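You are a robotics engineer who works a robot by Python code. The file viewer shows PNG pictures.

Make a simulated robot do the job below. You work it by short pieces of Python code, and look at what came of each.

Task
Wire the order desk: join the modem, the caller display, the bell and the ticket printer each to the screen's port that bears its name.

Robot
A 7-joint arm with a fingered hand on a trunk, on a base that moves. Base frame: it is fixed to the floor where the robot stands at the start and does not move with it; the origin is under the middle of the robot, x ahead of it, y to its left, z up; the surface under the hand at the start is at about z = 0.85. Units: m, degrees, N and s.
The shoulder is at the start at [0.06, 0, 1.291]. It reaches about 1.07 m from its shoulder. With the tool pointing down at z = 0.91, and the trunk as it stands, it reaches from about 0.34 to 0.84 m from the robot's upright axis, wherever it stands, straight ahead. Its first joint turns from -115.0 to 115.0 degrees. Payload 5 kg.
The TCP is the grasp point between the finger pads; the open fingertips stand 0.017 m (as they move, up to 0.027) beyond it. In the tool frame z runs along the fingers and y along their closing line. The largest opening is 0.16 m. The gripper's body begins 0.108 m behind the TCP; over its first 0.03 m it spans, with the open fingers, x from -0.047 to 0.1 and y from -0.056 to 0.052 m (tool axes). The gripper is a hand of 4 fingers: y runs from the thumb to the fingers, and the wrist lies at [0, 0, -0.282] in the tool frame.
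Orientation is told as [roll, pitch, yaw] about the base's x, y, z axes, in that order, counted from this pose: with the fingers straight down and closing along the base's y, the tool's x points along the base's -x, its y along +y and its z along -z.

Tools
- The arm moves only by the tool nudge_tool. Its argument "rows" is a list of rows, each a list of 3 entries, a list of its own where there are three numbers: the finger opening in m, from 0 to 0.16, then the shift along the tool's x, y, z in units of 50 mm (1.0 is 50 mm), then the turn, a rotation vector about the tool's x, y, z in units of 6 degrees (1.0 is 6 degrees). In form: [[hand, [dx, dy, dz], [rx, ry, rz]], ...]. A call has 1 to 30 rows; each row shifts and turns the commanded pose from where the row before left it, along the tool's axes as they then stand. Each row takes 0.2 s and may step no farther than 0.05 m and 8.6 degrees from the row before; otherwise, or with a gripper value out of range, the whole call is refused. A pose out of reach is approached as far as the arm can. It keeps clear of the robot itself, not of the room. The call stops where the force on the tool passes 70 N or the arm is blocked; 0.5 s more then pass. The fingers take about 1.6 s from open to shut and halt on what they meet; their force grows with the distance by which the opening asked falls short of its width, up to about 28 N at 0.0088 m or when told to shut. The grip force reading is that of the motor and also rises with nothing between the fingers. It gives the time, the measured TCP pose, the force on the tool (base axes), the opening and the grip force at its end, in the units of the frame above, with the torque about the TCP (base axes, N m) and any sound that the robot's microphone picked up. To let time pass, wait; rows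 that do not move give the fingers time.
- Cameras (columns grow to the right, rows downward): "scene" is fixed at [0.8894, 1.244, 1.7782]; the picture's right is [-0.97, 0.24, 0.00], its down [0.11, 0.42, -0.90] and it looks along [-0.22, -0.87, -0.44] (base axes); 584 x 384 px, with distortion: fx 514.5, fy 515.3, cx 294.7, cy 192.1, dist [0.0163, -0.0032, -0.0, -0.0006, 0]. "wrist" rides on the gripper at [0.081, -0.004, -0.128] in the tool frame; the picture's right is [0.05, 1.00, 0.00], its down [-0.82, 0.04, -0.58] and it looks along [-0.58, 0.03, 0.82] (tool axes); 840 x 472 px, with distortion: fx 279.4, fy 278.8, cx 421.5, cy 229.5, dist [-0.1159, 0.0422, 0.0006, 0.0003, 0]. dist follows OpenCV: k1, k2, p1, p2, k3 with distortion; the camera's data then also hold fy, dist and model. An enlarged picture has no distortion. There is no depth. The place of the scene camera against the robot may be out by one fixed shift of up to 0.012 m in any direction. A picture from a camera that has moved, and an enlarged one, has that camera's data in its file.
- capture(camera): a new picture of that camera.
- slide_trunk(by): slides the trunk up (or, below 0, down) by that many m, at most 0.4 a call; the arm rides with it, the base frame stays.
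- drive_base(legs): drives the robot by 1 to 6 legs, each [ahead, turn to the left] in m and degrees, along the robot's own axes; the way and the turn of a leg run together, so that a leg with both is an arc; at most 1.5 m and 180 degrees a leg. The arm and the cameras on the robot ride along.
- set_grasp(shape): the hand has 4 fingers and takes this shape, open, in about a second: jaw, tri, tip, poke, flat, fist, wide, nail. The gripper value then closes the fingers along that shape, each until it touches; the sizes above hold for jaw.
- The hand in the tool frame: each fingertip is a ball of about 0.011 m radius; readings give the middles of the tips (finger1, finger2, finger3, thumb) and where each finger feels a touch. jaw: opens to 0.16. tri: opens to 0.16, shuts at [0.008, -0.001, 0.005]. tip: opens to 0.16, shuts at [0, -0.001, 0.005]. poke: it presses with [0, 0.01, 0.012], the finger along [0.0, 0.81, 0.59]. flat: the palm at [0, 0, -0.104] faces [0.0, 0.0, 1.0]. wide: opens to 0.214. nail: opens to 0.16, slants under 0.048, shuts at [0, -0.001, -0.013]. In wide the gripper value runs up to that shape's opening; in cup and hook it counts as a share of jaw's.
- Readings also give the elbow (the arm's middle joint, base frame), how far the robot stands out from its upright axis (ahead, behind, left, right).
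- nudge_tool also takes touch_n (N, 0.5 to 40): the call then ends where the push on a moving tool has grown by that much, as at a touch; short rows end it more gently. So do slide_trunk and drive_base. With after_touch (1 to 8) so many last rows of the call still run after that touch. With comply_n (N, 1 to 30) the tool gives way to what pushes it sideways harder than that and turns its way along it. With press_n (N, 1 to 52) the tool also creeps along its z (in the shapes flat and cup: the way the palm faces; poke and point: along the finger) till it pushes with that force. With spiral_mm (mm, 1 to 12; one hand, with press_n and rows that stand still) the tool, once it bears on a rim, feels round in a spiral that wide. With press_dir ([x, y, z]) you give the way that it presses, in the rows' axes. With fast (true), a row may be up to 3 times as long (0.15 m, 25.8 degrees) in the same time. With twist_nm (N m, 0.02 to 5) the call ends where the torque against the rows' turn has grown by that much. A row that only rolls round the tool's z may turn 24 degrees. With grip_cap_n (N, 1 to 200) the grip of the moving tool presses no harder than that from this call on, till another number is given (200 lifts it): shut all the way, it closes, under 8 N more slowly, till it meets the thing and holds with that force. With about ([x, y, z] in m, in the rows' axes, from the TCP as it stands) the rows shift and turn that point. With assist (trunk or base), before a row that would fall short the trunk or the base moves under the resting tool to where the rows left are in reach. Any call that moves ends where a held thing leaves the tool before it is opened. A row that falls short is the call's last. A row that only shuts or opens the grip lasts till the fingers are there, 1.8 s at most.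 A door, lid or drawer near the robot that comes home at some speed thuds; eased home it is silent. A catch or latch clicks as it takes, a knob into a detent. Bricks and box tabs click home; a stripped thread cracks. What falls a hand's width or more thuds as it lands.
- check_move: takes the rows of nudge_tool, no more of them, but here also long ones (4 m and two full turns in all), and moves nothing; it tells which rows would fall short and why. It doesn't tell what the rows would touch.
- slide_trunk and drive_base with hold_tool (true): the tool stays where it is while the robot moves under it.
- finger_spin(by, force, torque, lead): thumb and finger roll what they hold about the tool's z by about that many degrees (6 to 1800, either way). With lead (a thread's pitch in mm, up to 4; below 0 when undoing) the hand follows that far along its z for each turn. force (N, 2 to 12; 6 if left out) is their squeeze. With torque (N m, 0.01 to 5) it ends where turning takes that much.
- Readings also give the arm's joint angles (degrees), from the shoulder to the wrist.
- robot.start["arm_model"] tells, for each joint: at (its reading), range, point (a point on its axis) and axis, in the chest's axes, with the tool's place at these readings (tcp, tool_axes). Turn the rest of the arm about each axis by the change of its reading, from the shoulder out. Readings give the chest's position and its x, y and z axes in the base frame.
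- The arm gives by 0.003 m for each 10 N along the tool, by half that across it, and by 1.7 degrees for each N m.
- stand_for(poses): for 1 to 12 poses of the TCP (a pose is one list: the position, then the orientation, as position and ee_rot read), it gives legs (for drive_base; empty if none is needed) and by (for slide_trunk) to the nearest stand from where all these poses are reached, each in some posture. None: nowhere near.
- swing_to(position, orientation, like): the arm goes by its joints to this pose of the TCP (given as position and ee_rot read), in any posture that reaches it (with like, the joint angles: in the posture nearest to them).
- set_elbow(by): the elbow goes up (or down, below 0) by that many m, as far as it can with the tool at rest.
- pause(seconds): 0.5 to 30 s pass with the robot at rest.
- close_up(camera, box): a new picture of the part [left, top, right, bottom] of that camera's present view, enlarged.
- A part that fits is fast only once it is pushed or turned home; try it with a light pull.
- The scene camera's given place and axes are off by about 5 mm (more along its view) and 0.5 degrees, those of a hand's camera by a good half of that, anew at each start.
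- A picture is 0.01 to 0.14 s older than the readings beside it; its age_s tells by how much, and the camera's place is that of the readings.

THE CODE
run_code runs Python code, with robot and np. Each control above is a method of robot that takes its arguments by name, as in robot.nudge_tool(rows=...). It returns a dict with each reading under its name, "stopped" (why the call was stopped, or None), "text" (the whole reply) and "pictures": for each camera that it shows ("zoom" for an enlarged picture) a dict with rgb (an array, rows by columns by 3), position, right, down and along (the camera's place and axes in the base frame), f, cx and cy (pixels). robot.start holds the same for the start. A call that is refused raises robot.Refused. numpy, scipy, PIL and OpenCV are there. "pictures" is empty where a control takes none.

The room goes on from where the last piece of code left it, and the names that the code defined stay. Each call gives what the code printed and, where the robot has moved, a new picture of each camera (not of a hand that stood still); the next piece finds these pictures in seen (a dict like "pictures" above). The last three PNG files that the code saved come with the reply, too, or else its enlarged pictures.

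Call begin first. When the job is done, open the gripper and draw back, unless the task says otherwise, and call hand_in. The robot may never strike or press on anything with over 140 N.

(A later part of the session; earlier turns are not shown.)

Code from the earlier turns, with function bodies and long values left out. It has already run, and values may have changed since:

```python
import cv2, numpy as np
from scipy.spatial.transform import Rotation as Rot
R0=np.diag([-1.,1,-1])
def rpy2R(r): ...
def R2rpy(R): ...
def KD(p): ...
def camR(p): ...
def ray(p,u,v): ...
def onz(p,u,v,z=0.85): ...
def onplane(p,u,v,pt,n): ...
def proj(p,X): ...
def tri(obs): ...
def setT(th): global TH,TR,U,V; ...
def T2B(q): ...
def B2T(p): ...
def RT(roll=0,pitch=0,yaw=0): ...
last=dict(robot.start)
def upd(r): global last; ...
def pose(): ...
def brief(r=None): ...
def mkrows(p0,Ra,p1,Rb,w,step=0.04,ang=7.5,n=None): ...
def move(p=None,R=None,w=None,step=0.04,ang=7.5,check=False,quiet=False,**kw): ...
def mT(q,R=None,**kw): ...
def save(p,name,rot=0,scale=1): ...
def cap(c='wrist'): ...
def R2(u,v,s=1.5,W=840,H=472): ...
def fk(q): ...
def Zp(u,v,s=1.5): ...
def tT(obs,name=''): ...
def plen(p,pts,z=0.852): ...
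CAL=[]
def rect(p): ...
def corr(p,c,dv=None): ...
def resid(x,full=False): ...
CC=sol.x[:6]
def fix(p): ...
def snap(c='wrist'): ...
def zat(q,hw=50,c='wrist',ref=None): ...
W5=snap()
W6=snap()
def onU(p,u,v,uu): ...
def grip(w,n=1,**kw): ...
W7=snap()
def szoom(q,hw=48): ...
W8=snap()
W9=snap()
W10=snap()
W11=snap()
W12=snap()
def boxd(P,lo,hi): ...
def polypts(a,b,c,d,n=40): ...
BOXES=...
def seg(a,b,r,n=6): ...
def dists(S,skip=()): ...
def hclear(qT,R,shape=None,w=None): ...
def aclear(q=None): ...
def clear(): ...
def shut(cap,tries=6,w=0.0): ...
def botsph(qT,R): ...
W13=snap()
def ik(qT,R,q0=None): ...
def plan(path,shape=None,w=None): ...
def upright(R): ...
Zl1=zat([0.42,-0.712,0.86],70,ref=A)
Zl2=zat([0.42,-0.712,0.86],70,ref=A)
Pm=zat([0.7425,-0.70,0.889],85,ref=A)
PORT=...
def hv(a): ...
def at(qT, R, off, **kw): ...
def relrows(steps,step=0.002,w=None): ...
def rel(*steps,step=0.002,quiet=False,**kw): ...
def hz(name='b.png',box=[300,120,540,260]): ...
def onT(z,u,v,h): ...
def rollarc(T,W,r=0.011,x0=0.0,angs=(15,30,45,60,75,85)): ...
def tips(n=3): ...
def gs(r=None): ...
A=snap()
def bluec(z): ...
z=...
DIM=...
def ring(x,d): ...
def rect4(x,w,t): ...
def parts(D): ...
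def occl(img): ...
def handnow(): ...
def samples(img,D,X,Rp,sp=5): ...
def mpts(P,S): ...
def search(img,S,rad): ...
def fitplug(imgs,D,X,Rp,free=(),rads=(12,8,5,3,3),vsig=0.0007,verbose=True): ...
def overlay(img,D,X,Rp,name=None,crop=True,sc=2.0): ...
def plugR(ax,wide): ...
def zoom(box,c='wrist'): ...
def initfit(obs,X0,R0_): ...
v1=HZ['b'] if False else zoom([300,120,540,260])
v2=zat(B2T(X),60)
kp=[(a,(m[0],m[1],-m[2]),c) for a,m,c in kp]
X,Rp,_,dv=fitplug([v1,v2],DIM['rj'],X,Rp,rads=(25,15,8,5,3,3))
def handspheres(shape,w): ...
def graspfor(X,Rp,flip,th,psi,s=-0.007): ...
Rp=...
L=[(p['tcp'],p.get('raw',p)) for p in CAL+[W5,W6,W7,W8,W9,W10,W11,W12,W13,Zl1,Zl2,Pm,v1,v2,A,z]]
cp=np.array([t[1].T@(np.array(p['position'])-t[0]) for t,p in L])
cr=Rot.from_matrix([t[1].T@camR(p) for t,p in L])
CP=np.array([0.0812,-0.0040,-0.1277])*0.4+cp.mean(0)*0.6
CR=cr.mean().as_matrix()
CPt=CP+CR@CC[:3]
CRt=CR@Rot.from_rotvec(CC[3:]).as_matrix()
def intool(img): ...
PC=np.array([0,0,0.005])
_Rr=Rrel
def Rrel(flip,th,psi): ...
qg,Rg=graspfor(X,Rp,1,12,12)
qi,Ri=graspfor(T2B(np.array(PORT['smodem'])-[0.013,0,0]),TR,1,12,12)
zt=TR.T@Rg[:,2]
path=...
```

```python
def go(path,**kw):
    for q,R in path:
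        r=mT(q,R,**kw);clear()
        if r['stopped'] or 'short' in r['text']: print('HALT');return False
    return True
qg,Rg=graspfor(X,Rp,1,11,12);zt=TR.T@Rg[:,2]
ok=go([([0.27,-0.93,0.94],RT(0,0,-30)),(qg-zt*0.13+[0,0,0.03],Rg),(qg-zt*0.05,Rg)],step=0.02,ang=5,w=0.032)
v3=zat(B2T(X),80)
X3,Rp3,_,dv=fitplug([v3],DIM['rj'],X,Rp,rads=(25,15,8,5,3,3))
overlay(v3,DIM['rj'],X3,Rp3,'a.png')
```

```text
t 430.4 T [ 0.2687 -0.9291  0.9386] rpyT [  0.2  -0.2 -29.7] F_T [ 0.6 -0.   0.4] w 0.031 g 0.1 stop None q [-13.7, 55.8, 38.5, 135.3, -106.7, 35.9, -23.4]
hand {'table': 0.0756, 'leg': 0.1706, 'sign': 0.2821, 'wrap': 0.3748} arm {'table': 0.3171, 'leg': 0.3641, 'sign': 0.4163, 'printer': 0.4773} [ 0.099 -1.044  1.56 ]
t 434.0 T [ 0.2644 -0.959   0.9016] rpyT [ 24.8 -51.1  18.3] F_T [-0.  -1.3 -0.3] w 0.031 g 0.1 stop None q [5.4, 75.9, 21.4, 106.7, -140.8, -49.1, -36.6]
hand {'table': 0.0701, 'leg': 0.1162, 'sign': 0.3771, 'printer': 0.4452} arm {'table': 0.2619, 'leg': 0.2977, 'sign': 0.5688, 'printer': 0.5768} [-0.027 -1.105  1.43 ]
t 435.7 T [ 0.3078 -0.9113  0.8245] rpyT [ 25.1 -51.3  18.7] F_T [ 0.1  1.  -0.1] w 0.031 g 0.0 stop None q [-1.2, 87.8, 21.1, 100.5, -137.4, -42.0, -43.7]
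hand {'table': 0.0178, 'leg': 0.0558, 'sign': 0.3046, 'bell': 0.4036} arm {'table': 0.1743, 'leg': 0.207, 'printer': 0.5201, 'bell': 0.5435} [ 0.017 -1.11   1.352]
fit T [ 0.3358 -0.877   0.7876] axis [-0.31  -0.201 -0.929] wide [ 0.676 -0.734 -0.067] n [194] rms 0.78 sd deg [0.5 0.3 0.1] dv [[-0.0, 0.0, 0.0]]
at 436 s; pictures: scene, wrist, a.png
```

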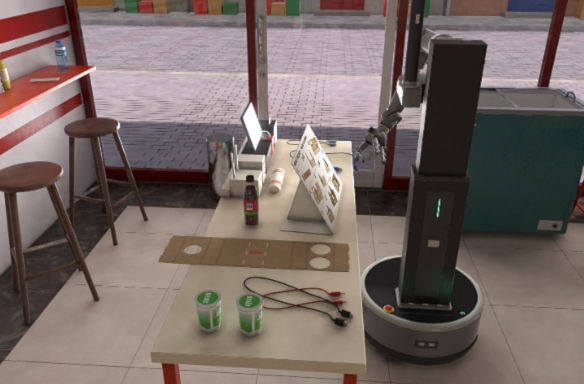

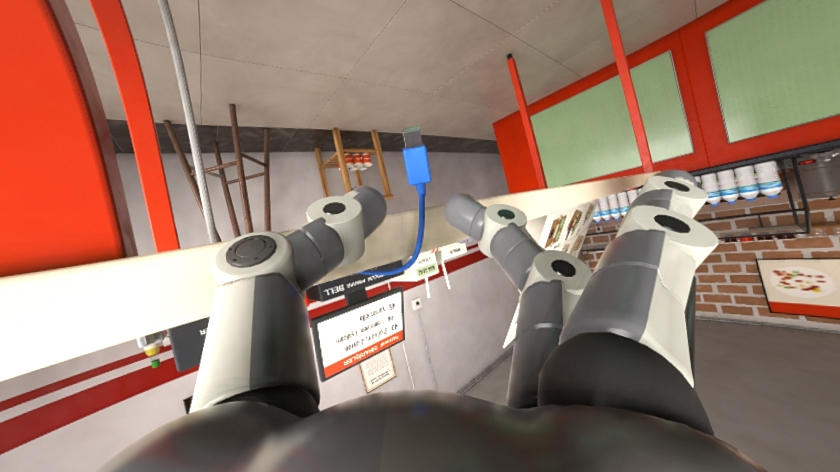

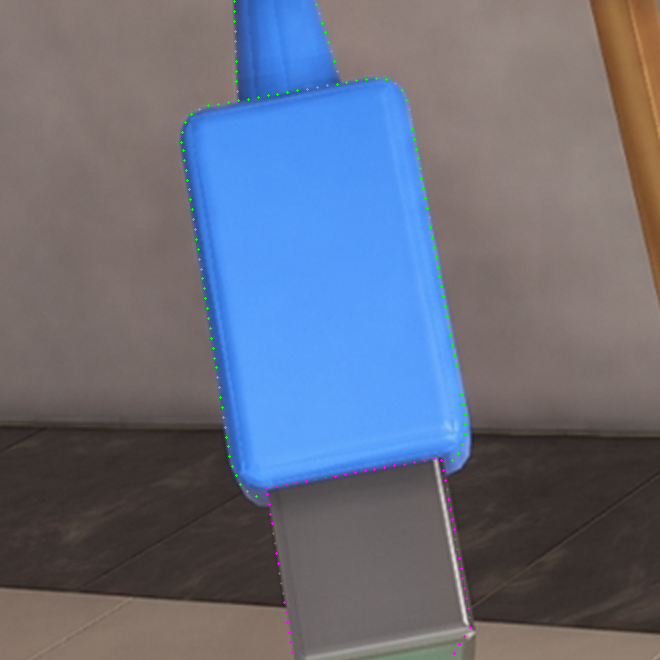

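```python
X,Rp,D,dv=fitplug([v1,v2,v3],DIM['rj'],X,Rp,rads=(12,8,5,3,3),free=('L','W','T','r','bl','bw','bt','cl','cw','kl','k0','k1'))
print({k:round(float(v),2) for k,v in D.items()})
save(np.hstack([overlay(v,D,X+d_,Rp,sc=1.5) for v,d_ in zip([v1,v2,v3],dv)]),'a.png')
```

```text
fit T [ 0.3353 -0.8781  0.7871] axis [-0.352 -0.249 -0.902] wide [ 0.655 -0.754 -0.047] n [99, 161, 201] rms 0.58 sd deg [0.2 0.1 0. ] dv [[0.3, 0.2, -0.4], [0.4, -0.2, -0.1], [-0.7, 0.1, 0.5]]
{'L': 25.77, 'W': 16.0, 'T': 11.87, 'r': 1.94, 'bl': 12.38, 'bw': 11.73, 'bt': 7.44, 'cl': 1.19, 'cw': 0.51, 'kl': 9.9, 'k0': 7.78, 'k1': 5.41}
at 436 s; pictures: a.png
```

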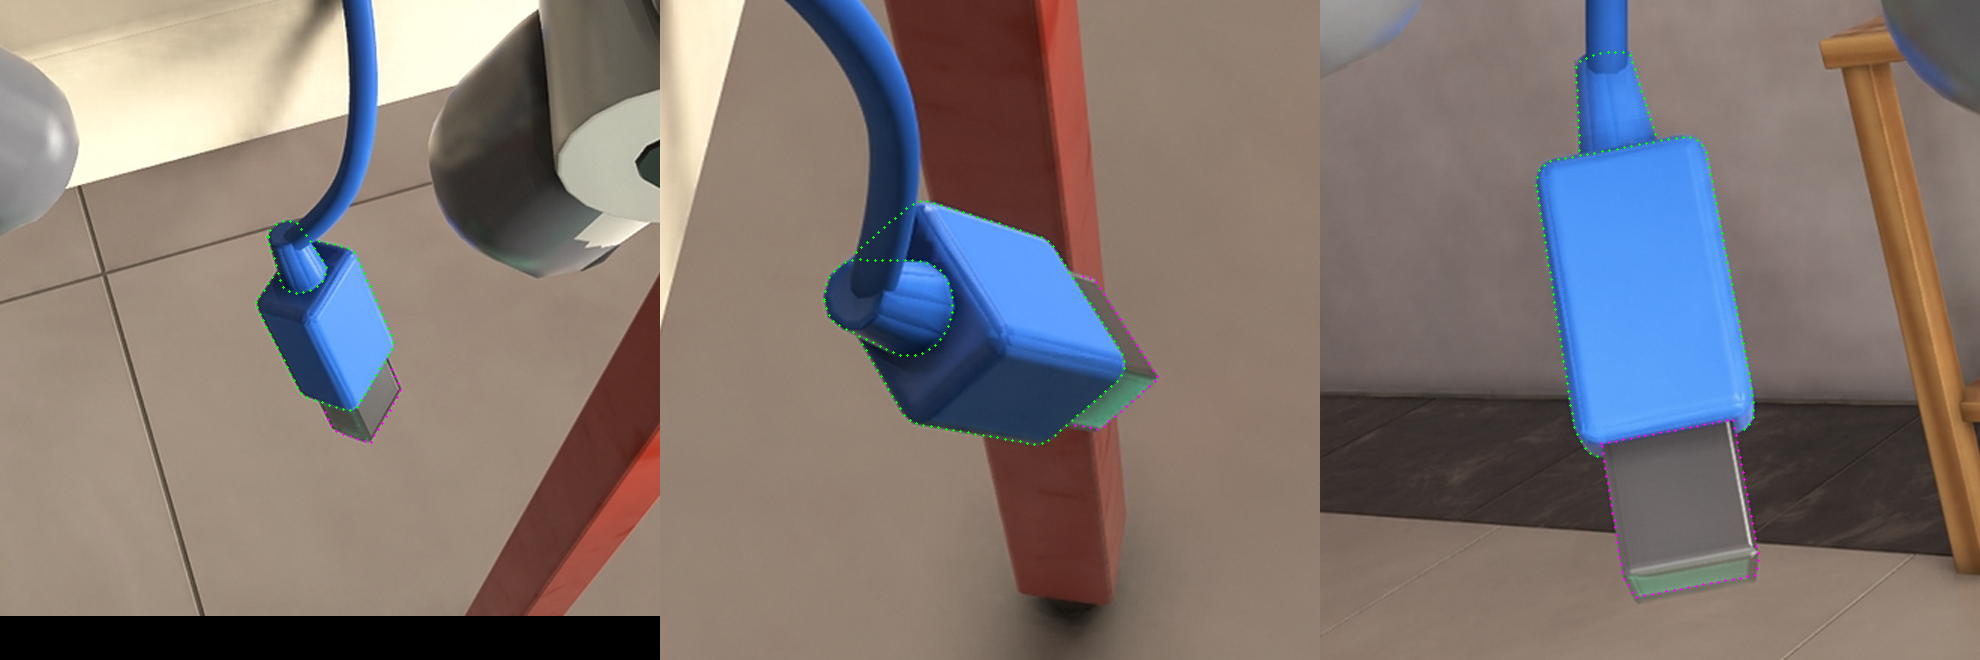

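```python
_parts=parts
def parts(D):
    P=_parts(D)
    if not D.get('round'): P[1][8:,1]=P[1][4:8,1]
    return P
DIM['rj'].update(r=1.9,L=25.9,bl=13,bw=11.7,bt=7.8)
X,Rp,D,dv=fitplug([v1,v2,v3],DIM['rj'],X,Rp,rads=(8,5,3,3),free=('bl','bw','bt','cl','cw','r'))
print({k:round(float(v),2) for k,v in D.items()})
def fitT(img,kind,Xt,Rt,rads=(20,12,6,3,3),name='a.png',verbose=False):
    it=intool(img);Xt,Rt,_,_=fitplug([it],DIM[kind],Xt,Rt,rads=rads,verbose=verbose)
    if name: overlay(it,DIM[kind],Xt,Rt,name,sc=1.5)
    return Xt,Rt
def relpose(Xt,Rt,flip):
    # pinch point in plug frame (mm) and theta, psi, roll
    Rv=Rt.T@Rot.from_euler('x',3.5,degrees=True).as_matrix()
    y=Rv[:,1]*(-1 if flip else 1);zt=Rv[:,2]
    print('pinch in plug mm',(Rt.T@(PC-Xt)*1000).round(1),'theta %.1f psi %.1f roll %.1f'%(np.degrees(np.arctan2(zt[0],-zt[2])),np.degrees(np.arcsin(-y[0]))*(-1 if flip else 1),np.degrees(np.arctan2(y[2],y[1]))))
qg,Rg=graspfor(X,Rp,1,11,12);zt=TR.T@Rg[:,2]
grip(0.026,2)
mT(qg-zt*0.012,Rg,step=0.004,touch_n=2);clear()
HB=[350,150,490,250]
z=zoom(HB);p,R=pose();Xt,Rt=fitT(z,'rj',R.T@(X-p),R.T@Rp);relpose(Xt,Rt,1);save(z,'b.png',2,1.5)
```

```text
fit T [ 0.3352 -0.878   0.7873] axis [-0.35  -0.246 -0.904] wide [ 0.655 -0.754 -0.048] n [99, 159, 201] rms 0.60 sd deg [0.2 0.1 0. ] dv [[0.2, 0.2, -0.3], [0.4, -0.2, -0.0], [-0.6, -0.0, 0.4]]
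{'L': 25.9, 'W': 16.0, 'T': 12.0, 'r': 2.09, 'bl': 13.31, 'bw': 11.2, 'bt': 7.49, 'cl': 1.97, 'cw': 5.69, 'kl': 10.0, 'k0': 7.7, 'k1': 5.2}
t 439.1 T [ 0.3303 -0.8872  0.8033] rpyT [ 25.1 -51.1  18.7] F_T [-1.  -0.5 -0.1] w 0.0263 g 0.1 stop None q [-3.4, 91.5, 22.3, 99.5, -136.6, -38.1, -46.0]
hand {'table': 0.0028, 'leg': 0.0557, 'sign': 0.2726, 'bell': 0.3854} arm {'table': 0.1449, 'leg': 0.1767, 'printer': 0.4975, 'sign': 0.5093} [ 0.033 -1.106  1.327]
pinch in plug mm [-9.3  2.7 12.1] theta 11.5 psi 12.0 roll 0.0
at 439 s; pictures: scene, wrist, a.png, b.png
```

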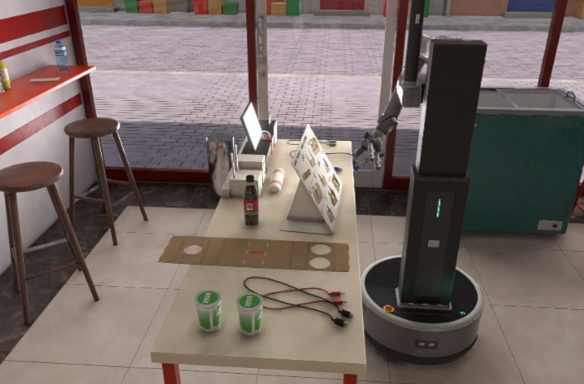

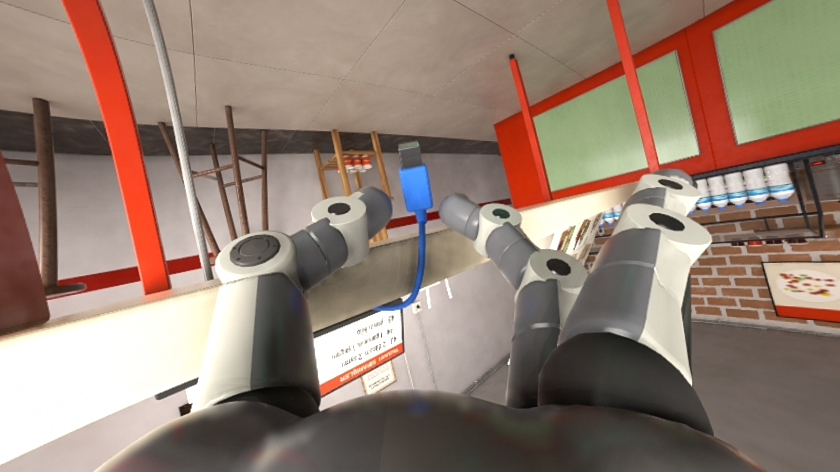

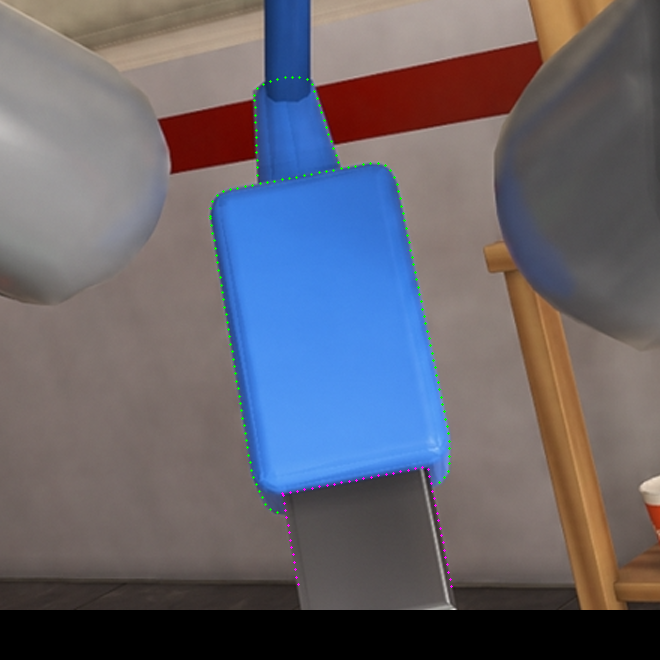

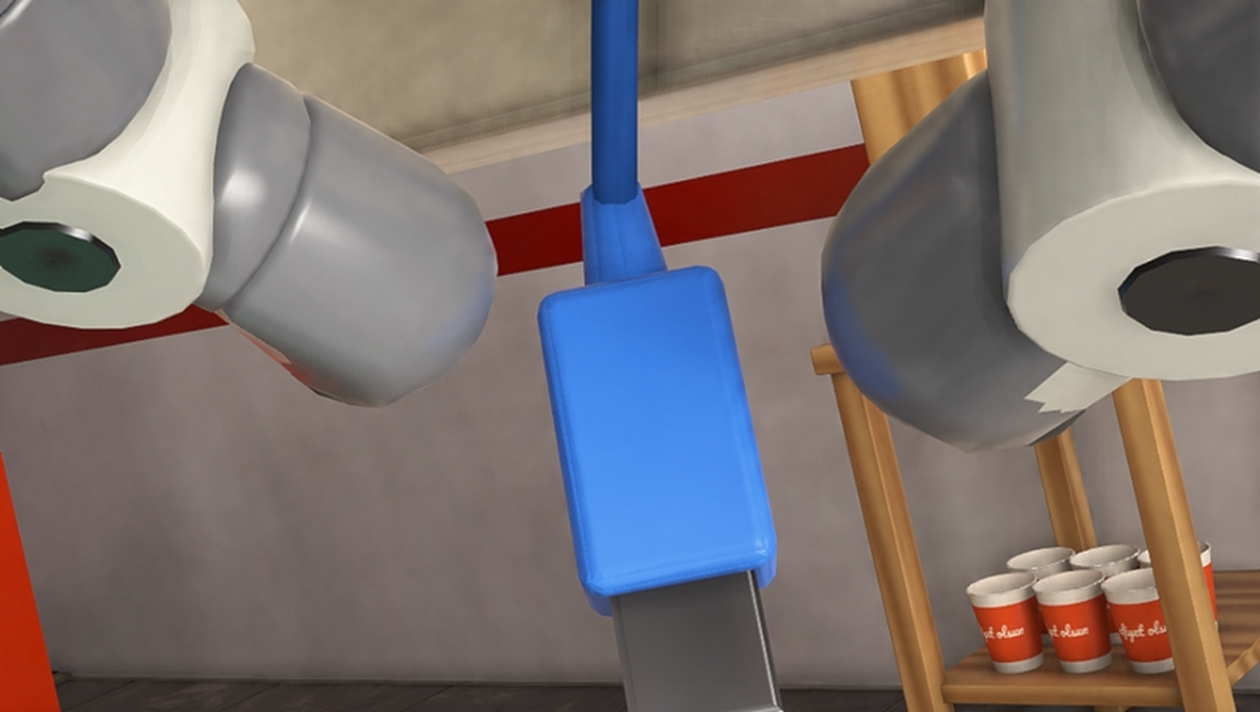

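```python
HB=[330,130,510,240]
def trel(d,step=0.002,**kw):
    return rel(B2T(pose()[1]@d),step=step,**kw)
def centre(Xt,Rt,s=-0.0063,**kw):
    d=Xt+Rt@[s,0,0]-PC;r=trel(d,**kw);return Xt-d
Xt=centre(Xt,Rt,touch_n=2)
z=zoom(HB);Xt,Rt=fitT(z,'rj',Xt,Rt);relpose(Xt,Rt,1);save(z,'b.png',2,1.5)
```

```text
t 441.0 T [ 0.3331 -0.8805  0.7985] rpyT [ 25.3 -51.2  18.2] F_T [-1.2 -0.3 -1.2] w 0.026 g 0.1 stop stopped in row 7: the force on the tool changed by as much as was asked; the commanded pose now lies on the row's line, as far along as the tool got q [-3.6, 92.4, 22.6, 99.4, -136.3, -37.1, -46.7]
    touch: [-, -, -, [-0.0105, -0.0669, -0.0464]]
pinch in plug mm [-4.4  0.4  4.3] theta 7.0 psi 12.1 roll -3.3
at 441 s; pictures: scene, wrist, a.png, b.png
```

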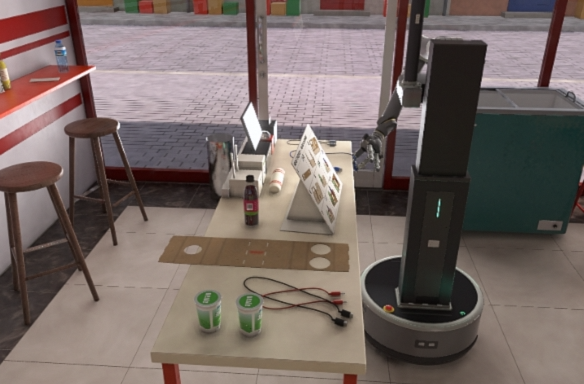

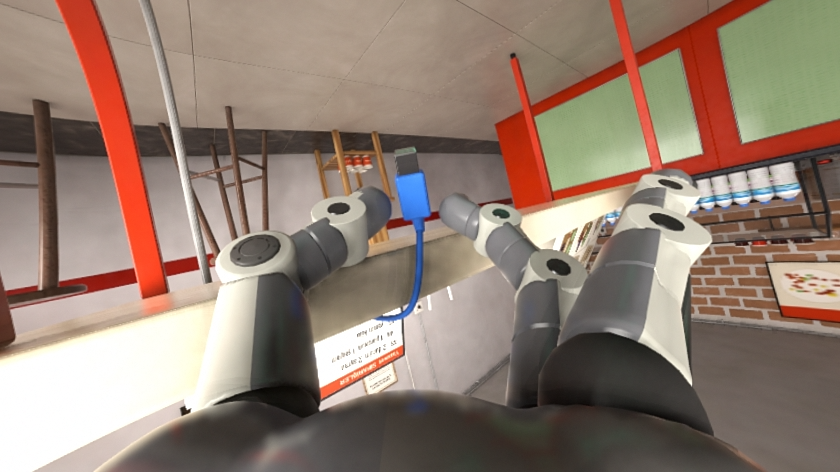

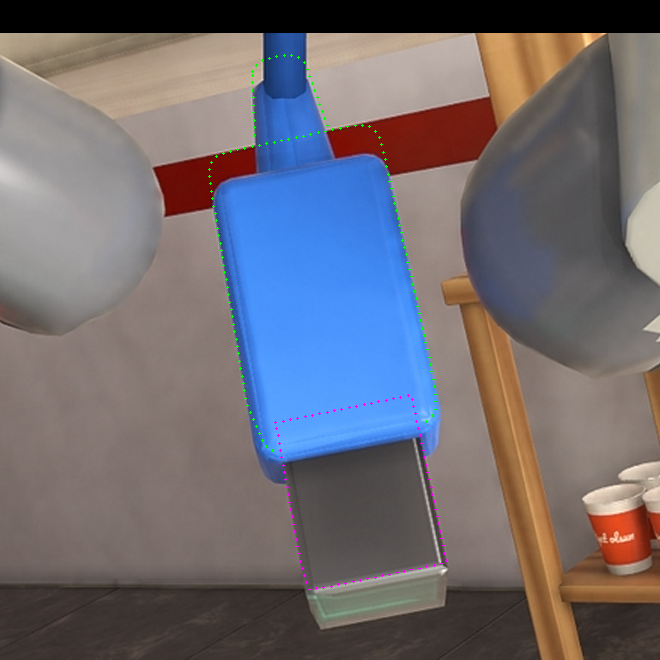

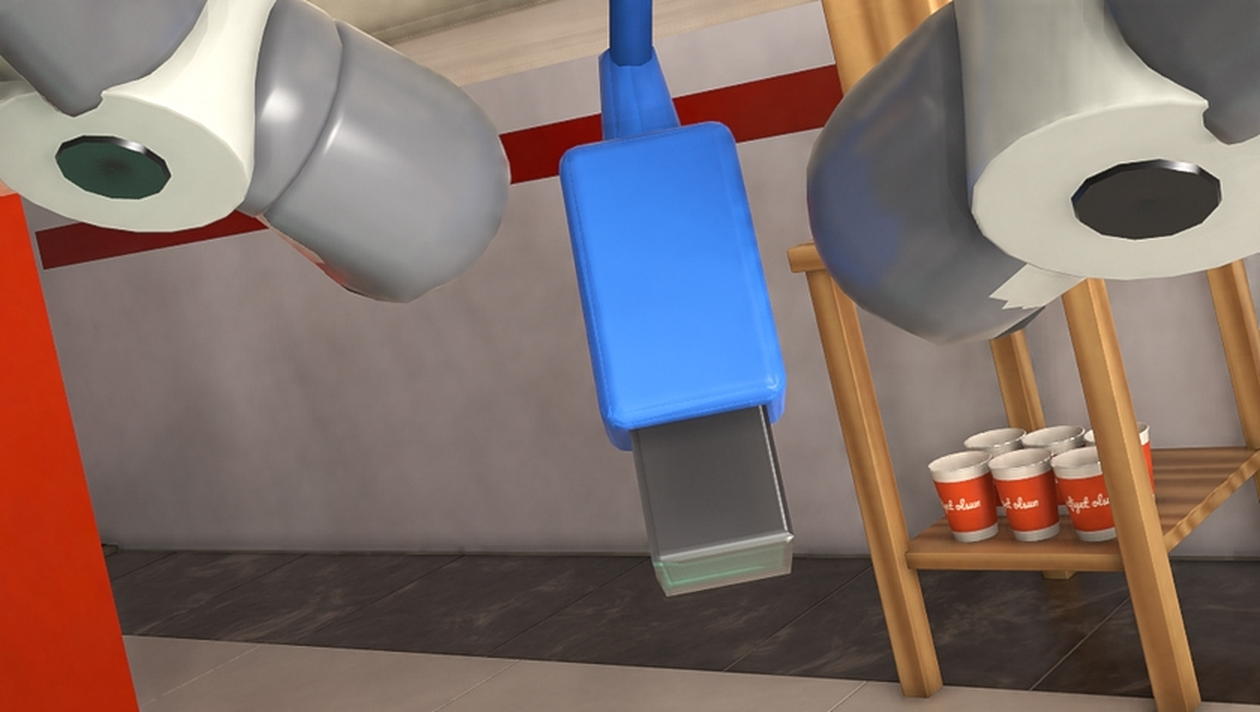

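```python
def escore(img,D,X,Rp):
    S=samples(img,D,X,Rp)
    if len(S)<20: return 0
    t,w=search(img,S,3);return float((w*np.exp(-((t-S[:,4:6])**2).sum(1)/4)).mean())
def coarse(img,D,X,Rp,rng=45):
    S=samples(img,D,X,Rp,sp=6);search(img,S[:2],2);f=img['fl']
    gx=cv2.Sobel(f,cv2.CV_32F,1,0)/2;gy=cv2.Sobel(f,cv2.CV_32F,0,1)/2
    d=np.arange(-rng,rng+1,2);dx,dy=np.meshgrid(d,d);H,W=f.shape[:2]
    xs=(S[:,4,None]+dx.ravel()).round().astype(int).clip(0,W-1);ys=(S[:,5,None]+dy.ravel()).round().astype(int).clip(0,H-1)
    g=np.linalg.norm(gx[ys,xs]*S[:,6,None,None]+gy[ys,xs]*S[:,7,None,None],axis=2);sc=np.minimum(g,40).mean(0).reshape(dx.shape).astype(np.float32)
    sc=cv2.GaussianBlur(sc,(0,0),0.8);k=sc.argmax();dep=(X-img['position'])@img['along']
    return X+(np.array(img['right'])*dx.ravel()[k]+np.array(img['down'])*dy.ravel()[k])*dep/img['f']
def fitT(img,kind,Xt,Rt,name='a.png',verbose=False,rng=45):
    it=intool(img);D=DIM[kind];best=None
    for X0 in(coarse(it,D,Xt,Rt,rng),Xt):
        X1,R1,_,_=fitplug([it],D,X0,Rt,rads=(12,8,5,3,3),verbose=verbose);s=escore(it,D,X1,R1)
        if best is None or s>best[0]: best=(s,X1,R1)
    s,Xt,Rt=best;print('score %.2f'%s,end=' ')
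    if name: overlay(it,D,Xt,Rt,name,sc=1.5)
    return Xt,Rt
p,R=pose();Xt,Rt=fitT(z,'rj',R.T@(X-p),R.T@Rp);relpose(Xt,Rt,1)
d=Xt+Rt@[-0.0063,-0.0042,0]-PC;print(d)
trel(Rt@[0,-0.004,0],quiet=True);d=d-Rt@[0,-0.004,0]
trel(d,step=0.0015,touch_n=2)
z=zoom(HB);p,R=pose();Xt,Rt=fitT(z,'rj',R.T@(X-p),R.T@Rp);relpose(Xt,Rt,1);save(z,'b.png',2,1.5)
```

```text
score 0.88 pinch in plug mm [-7.9  0.4  3. ] theta 11.2 psi 12.1 roll 0.4
[0.0019 0.004  0.0037]
t 442.5 T [ 0.3332 -0.8762  0.7952] rpyT [ 25.  -51.1  18.7] F_T [-0.  -0.5 -0.3] w 0.0265 g 0.1 stop None q [-3.6, 92.8, 22.6, 99.5, -136.3, -36.6, -47.4]
score 0.91 pinch in plug mm [-6.4 -3.3 -0.4] theta 11.1 psi 11.9 roll 0.0
at 442 s; pictures: scene, wrist, a.png, b.png
```

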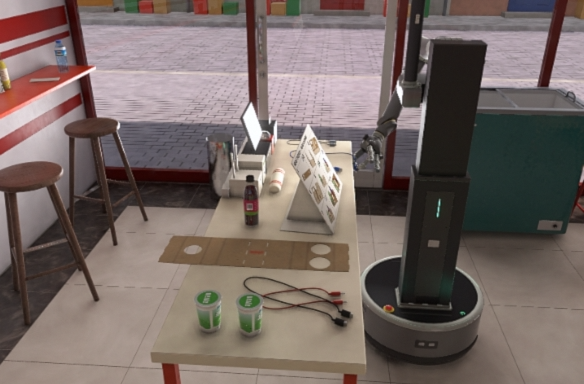

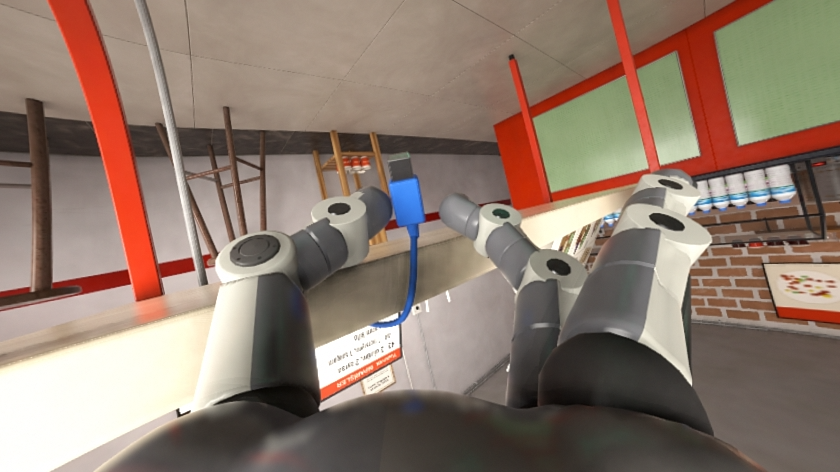

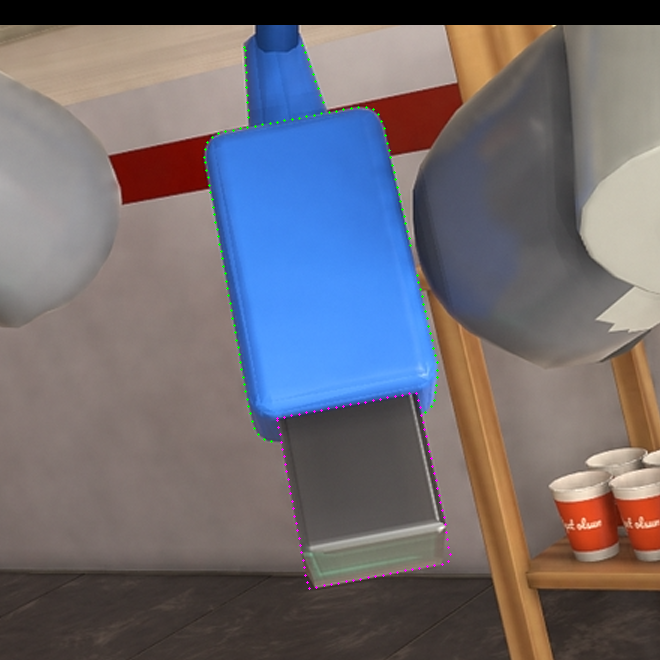

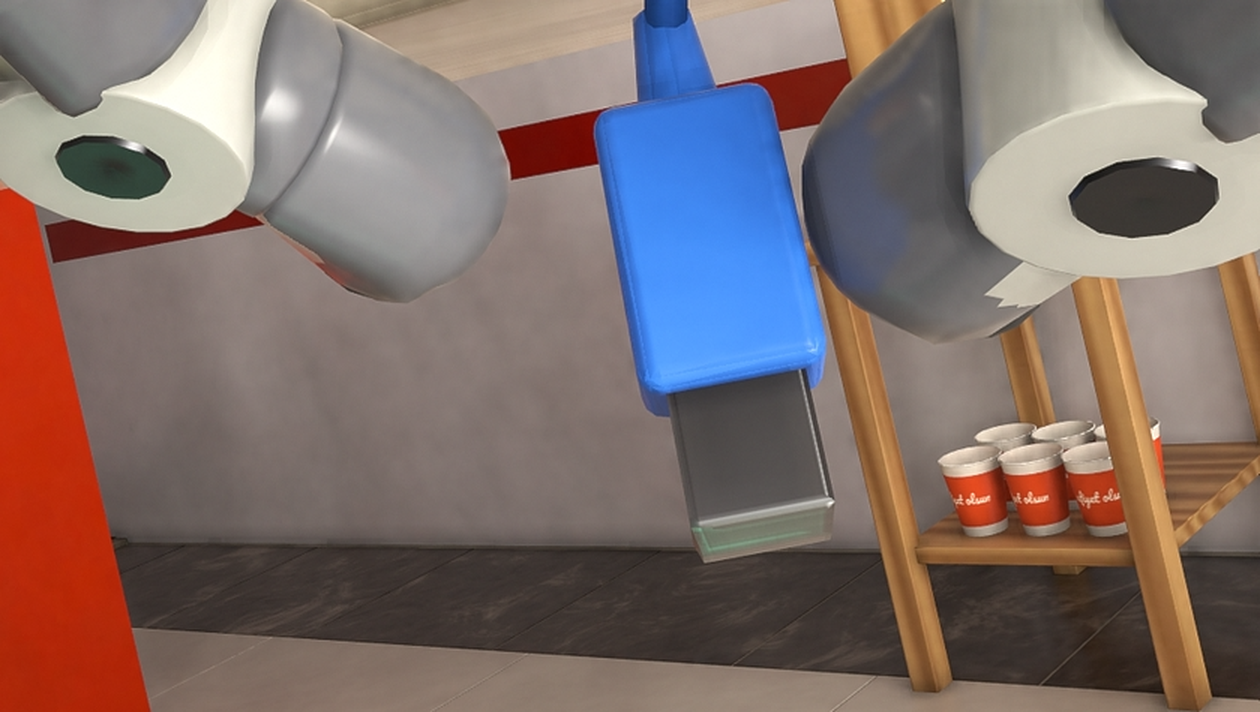

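```python
grip(0.021,3);grip(0.017,3);gs();grip(0.013,3);gs();grip(0.009,4);gs();print(last.get('touch'))
z=zoom(HB);Xt,Rt=fitT(z,'rj',Xt+Rt@[0,-0.003,0],Rt);relpose(Xt,Rt,1);save(z,'b.png',2,1.5)
for t in last['touch']:
    if t is not None: print((Rt.T@(np.array(t)-Xt)*1000).round(1))
```

```text
t 444.8 cmd 0.017 w 0.0177 g 0.1 [[0.1253, -0.0153], [0.0188, 0.0067], [0.1219, -0.0131], [-0.0219, 0.0044]]
t 446.3 cmd 0.013 w 0.015 g 6.7 [[0.1027, 0.0016], [0.0165, 0.0049], [0.1044, 0.0014], [-0.0186, 0.0035]]
t 447.3 cmd 0.009 w 0.015 g 18.3 [[0.0948, 0.0046], [0.0152, 0.0044], [0.1015, 0.0026], [-0.0178, 0.0035]]
[None, [-0.0016, 0.0088, 0.0055], None, [0.0006, -0.0079, 0.0036]]
score 0.82 pinch in plug mm [-5.6 -0.2 -0.4] theta 11.9 psi 5.0 roll 0.6
[-8.  -8.9 -0.8]
[-4.5  7.7  0.7]
at 447 s; pictures: scene, wrist, a.png, b.png
```

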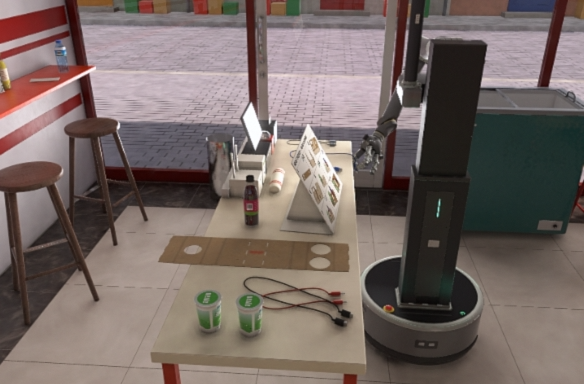

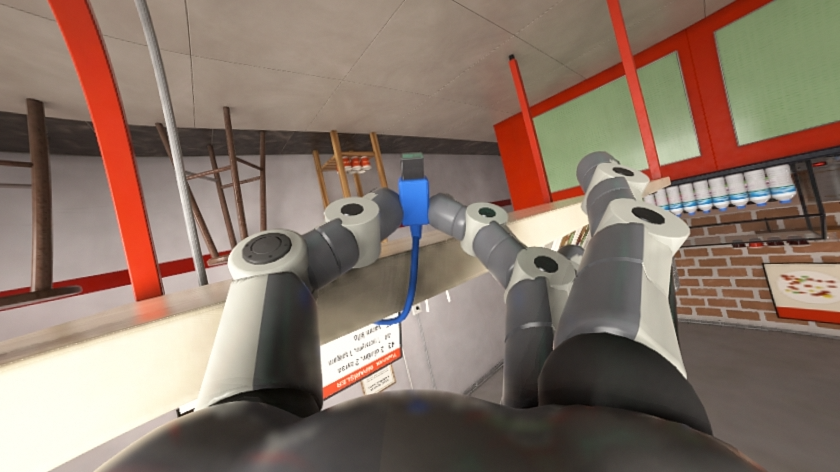

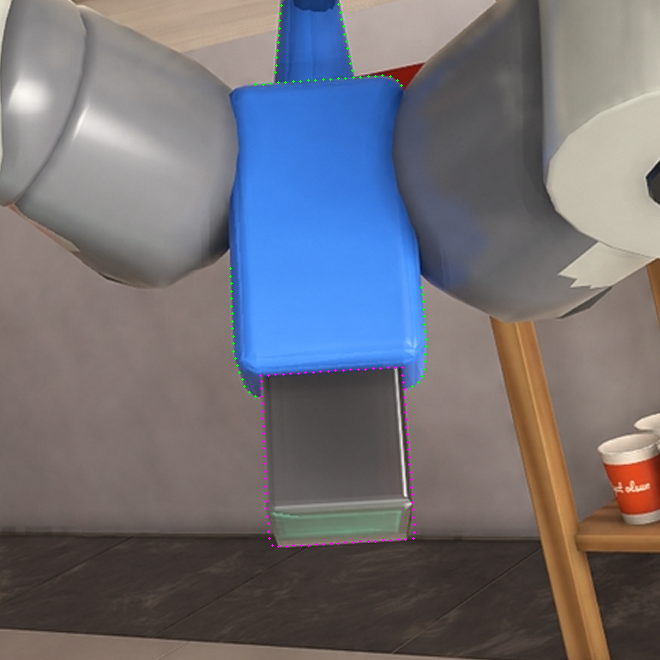

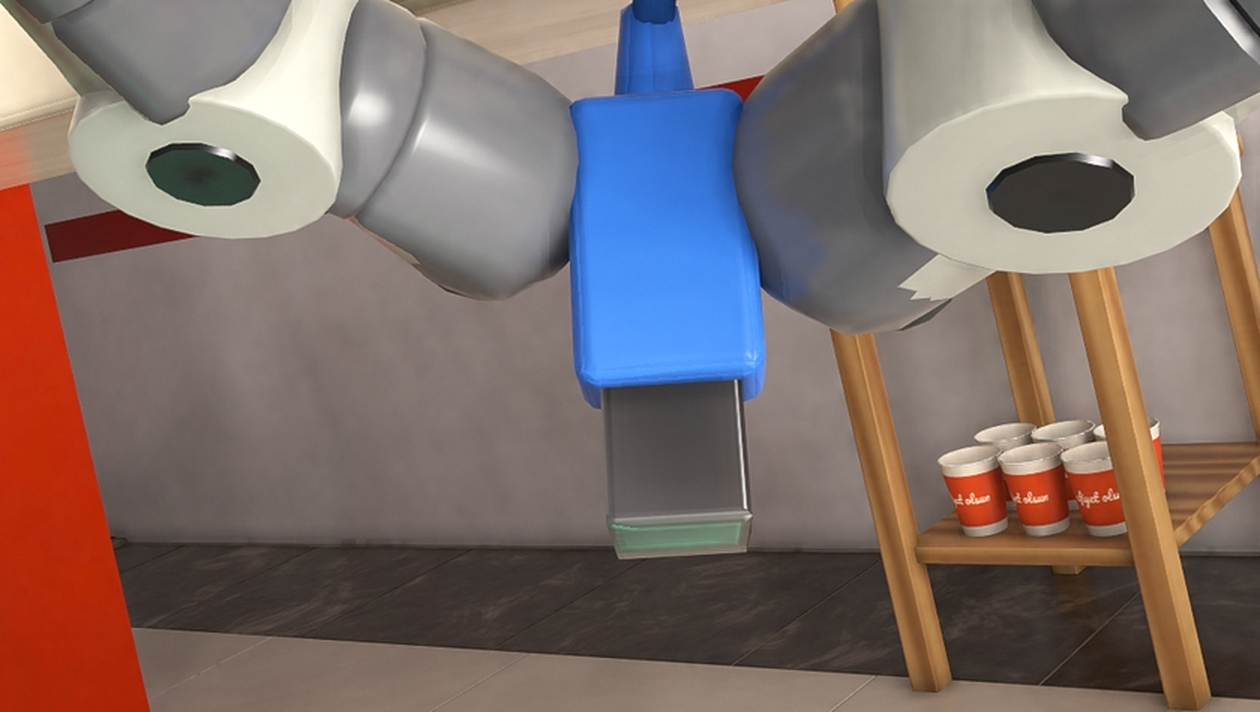

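```python
rel([-0.025,-0.01,0.02],step=0.005);clear()
p,R=pose();q=B2T(p)
def plugat(c,Rw):  # hand pose that puts the held plug at centre c (T) with orientation Rw (base)
    R=Rw@Rt.T;return np.array(c)-TR.T@R@Xt,R
def PR(yaw=0,pitch=0,roll=0): return TR@Rot.from_euler('ZYX',[yaw,pitch,roll],degrees=True).as_matrix()
path=[(q+[0,0,0.09],R),([0.34,-0.88,0.97],RT(0,12,20)),([0.42,-0.86,0.98],RT(0,12,-60))]
ok=go(path,step=0.012,ang=4)
z=zoom(HB);Xt,Rt=fitT(z,'rj',Xt,Rt);relpose(Xt,Rt,1)
```

```text
t 449.1 T [ 0.3077 -0.8854  0.8148] rpyT [ 25.  -51.1  18.8] F_T [-0.7 -0.5 -0.3] w 0.015 g 18.6 stop None q [-1.1, 89.3, 21.2, 103.0, -136.4, -37.9, -48.1]
    touch: [-, [-0.001, 0.0084, 0.0052], -, [0.0009, -0.0081, 0.0043]]
hand {'table': 0.0255, 'leg': 0.0745, 'sign': 0.2807, 'bell': 0.4094} arm {'table': 0.1707, 'leg': 0.2023, 'sign': 0.5198, 'printer': 0.5203} [ 0.016 -1.109  1.341]
t 451.1 T [ 0.3078 -0.8867  0.9047] rpyT [ 24.8 -51.   18.8] F_T [0.1 0.  0.1] w 0.015 g 18.3 stop None q [1.0, 76.4, 24.1, 115.4, -135.1, -37.1, -45.7]
    touch: [-, [-0.001, 0.0076, 0.0054], -, [0.0005, -0.0079, 0.0034]]
hand {'table': 0.0433, 'leg': 0.1194, 'sign': 0.2965, 'bell': 0.4066} arm {'table': 0.2301, 'leg': 0.2644, 'printer': 0.5293, 'sign': 0.5402} [ 0.005 -1.107  1.429]
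t 455.0 T [ 0.34   -0.8822  0.971 ] rpyT [ 0.4 11.7 20.1] F_T [-0.   0.1 -0.6] w 0.0147 g 18.3 stop None q [-98.3, 49.3, -30.0, 123.5, -134.6, -31.0, 27.2]
    touch: [-, [-0.0008, 0.0082, 0.0044], -, [0.0009, -0.0077, 0.0042]]
hand {'table': 0.101, 'leg': 0.1869, 'sign': 0.2325, 'dome': 0.3465} arm {'sign': 0.3079, 'table': 0.3347, 'dome': 0.3953, 'printer': 0.3955} [ 0.313 -0.699  1.599]
t 459.5 T [ 0.4205 -0.8569  0.9787] rpyT [ -0.4  12.  -59.8] F_T [-0.1 -0.  -0.4] w 0.0147 g 18.6 stop None q [-97.8, 54.2, -35.1, 111.7, -111.3, -53.0, 98.4]
    touch: [-, [-0.0008, 0.0081, 0.0052], -, [0.0017, -0.0083, 0.0037]]
hand {'table': 0.1071, 'screen': 0.1957, 'bell': 0.1986, 'dome': 0.1996} arm {'sign': 0.3277, 'table': 0.3424, 'printer': 0.3521, 'panel': 0.3566} [ 0.331 -0.702  1.573]
score 0.89 pinch in plug mm [-5.2 -0.1  1.1] theta 13.8 psi 4.1 roll 0.7
at 460 s; pictures: scene, wrist, a.png
```

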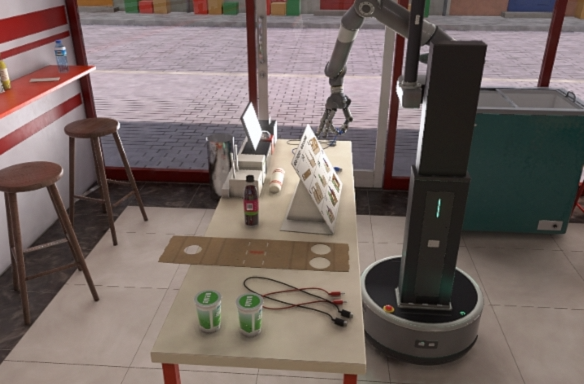

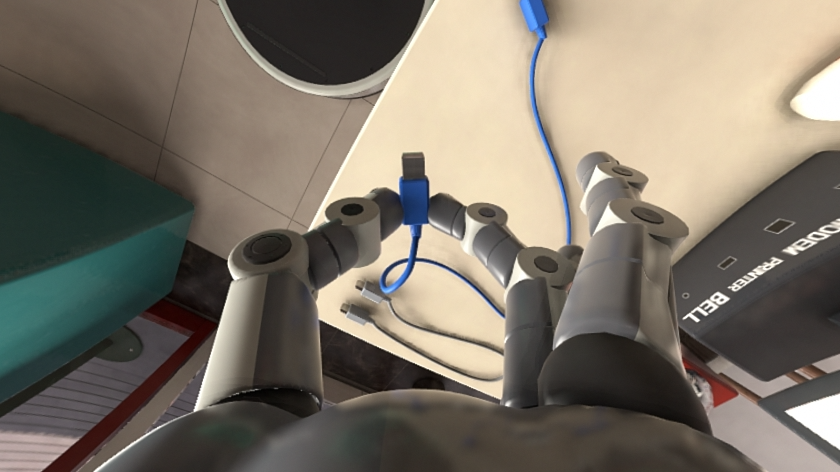

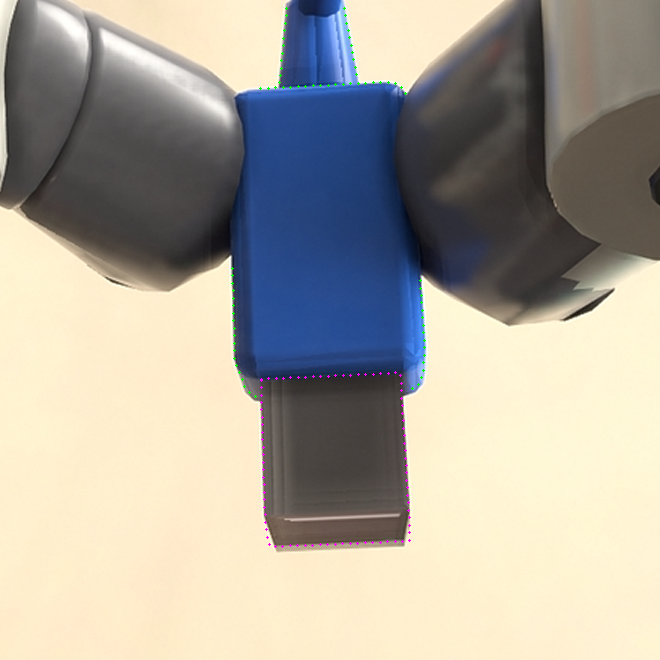

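```python
import inspect
print(PORT); print(DIM); print(Xt,Rt); print(BOXES.keys())
brief()
```

```text
{'modem': [0.742, -0.437, 0.889], 'caller': [0.742, -0.5525, 0.889], 'scaller': [0.742, -0.6512, 0.889], 'smodem': [0.742, -0.7016, 0.889], 'sprinter': [0.742, -0.752, 0.889], 'sbell': [0.742, -0.802, 0.889], 'bell': [0.7423, -0.8927, 0.889], 'printer': [0.7428, -1.011, 0.889]}
{'rj': {'L': 25.9, 'W': 16, 'T': 12, 'r': 1.9, 'bl': 13, 'bw': 11.7, 'bt': 7.8, 'cl': 2.3, 'cw': 2.1, 'kl': 10, 'k0': 7.7, 'k1': 5.2}, 'usb': {'L': 26, 'W': 16, 'T': 10.5, 'r': 1.5, 'bl': 9.5, 'bw': 12, 'bt': 4.5, 'cl': 1.6, 'cw': 1.5, 'kl': 10, 'k0': 8, 'k1': 5}, 'jack': {'L': 26, 'W': 12, 'T': 12, 'r': 0.5, 'bl': 14, 'bw': 3.5, 'bt': 3.5, 'cl': 1.5, 'cw': 0.8, 'kl': 10, 'k0': 7, 'k1': 4.5, 'round': 1}}
[ 0.0047 -0.0006  0.0073] [[ 0.9685 -0.0719  0.2383]
 [-0.0856 -0.9952  0.0475]
 [ 0.2337 -0.0664 -0.97  ]]
dict_keys(['modem', 'caller', 'screen', 'bell', 'dome', 'printer', 'table', 'bottle', 'leg'])
t 459.5 T [ 0.4205 -0.8569  0.9787] rpyT [ -0.4  12.  -59.8] F_T [-0.1 -0.  -0.4] w 0.0147 g 18.6 stop None q [-97.8, 54.2, -35.1, 111.7, -111.3, -53.0, 98.4]
    touch: [-, [-0.0008, 0.0081, 0.0052], -, [0.0017, -0.0083, 0.0037]]
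at 460 s; pictures: none, as the robot has not moved
```

```python
save(snap('wrist'),'a.png',rot=2,scale=1.5); save(snap('scene'),'b.png',scale=2)
```

```text
at 460 s; pictures: a.png, b.png
```

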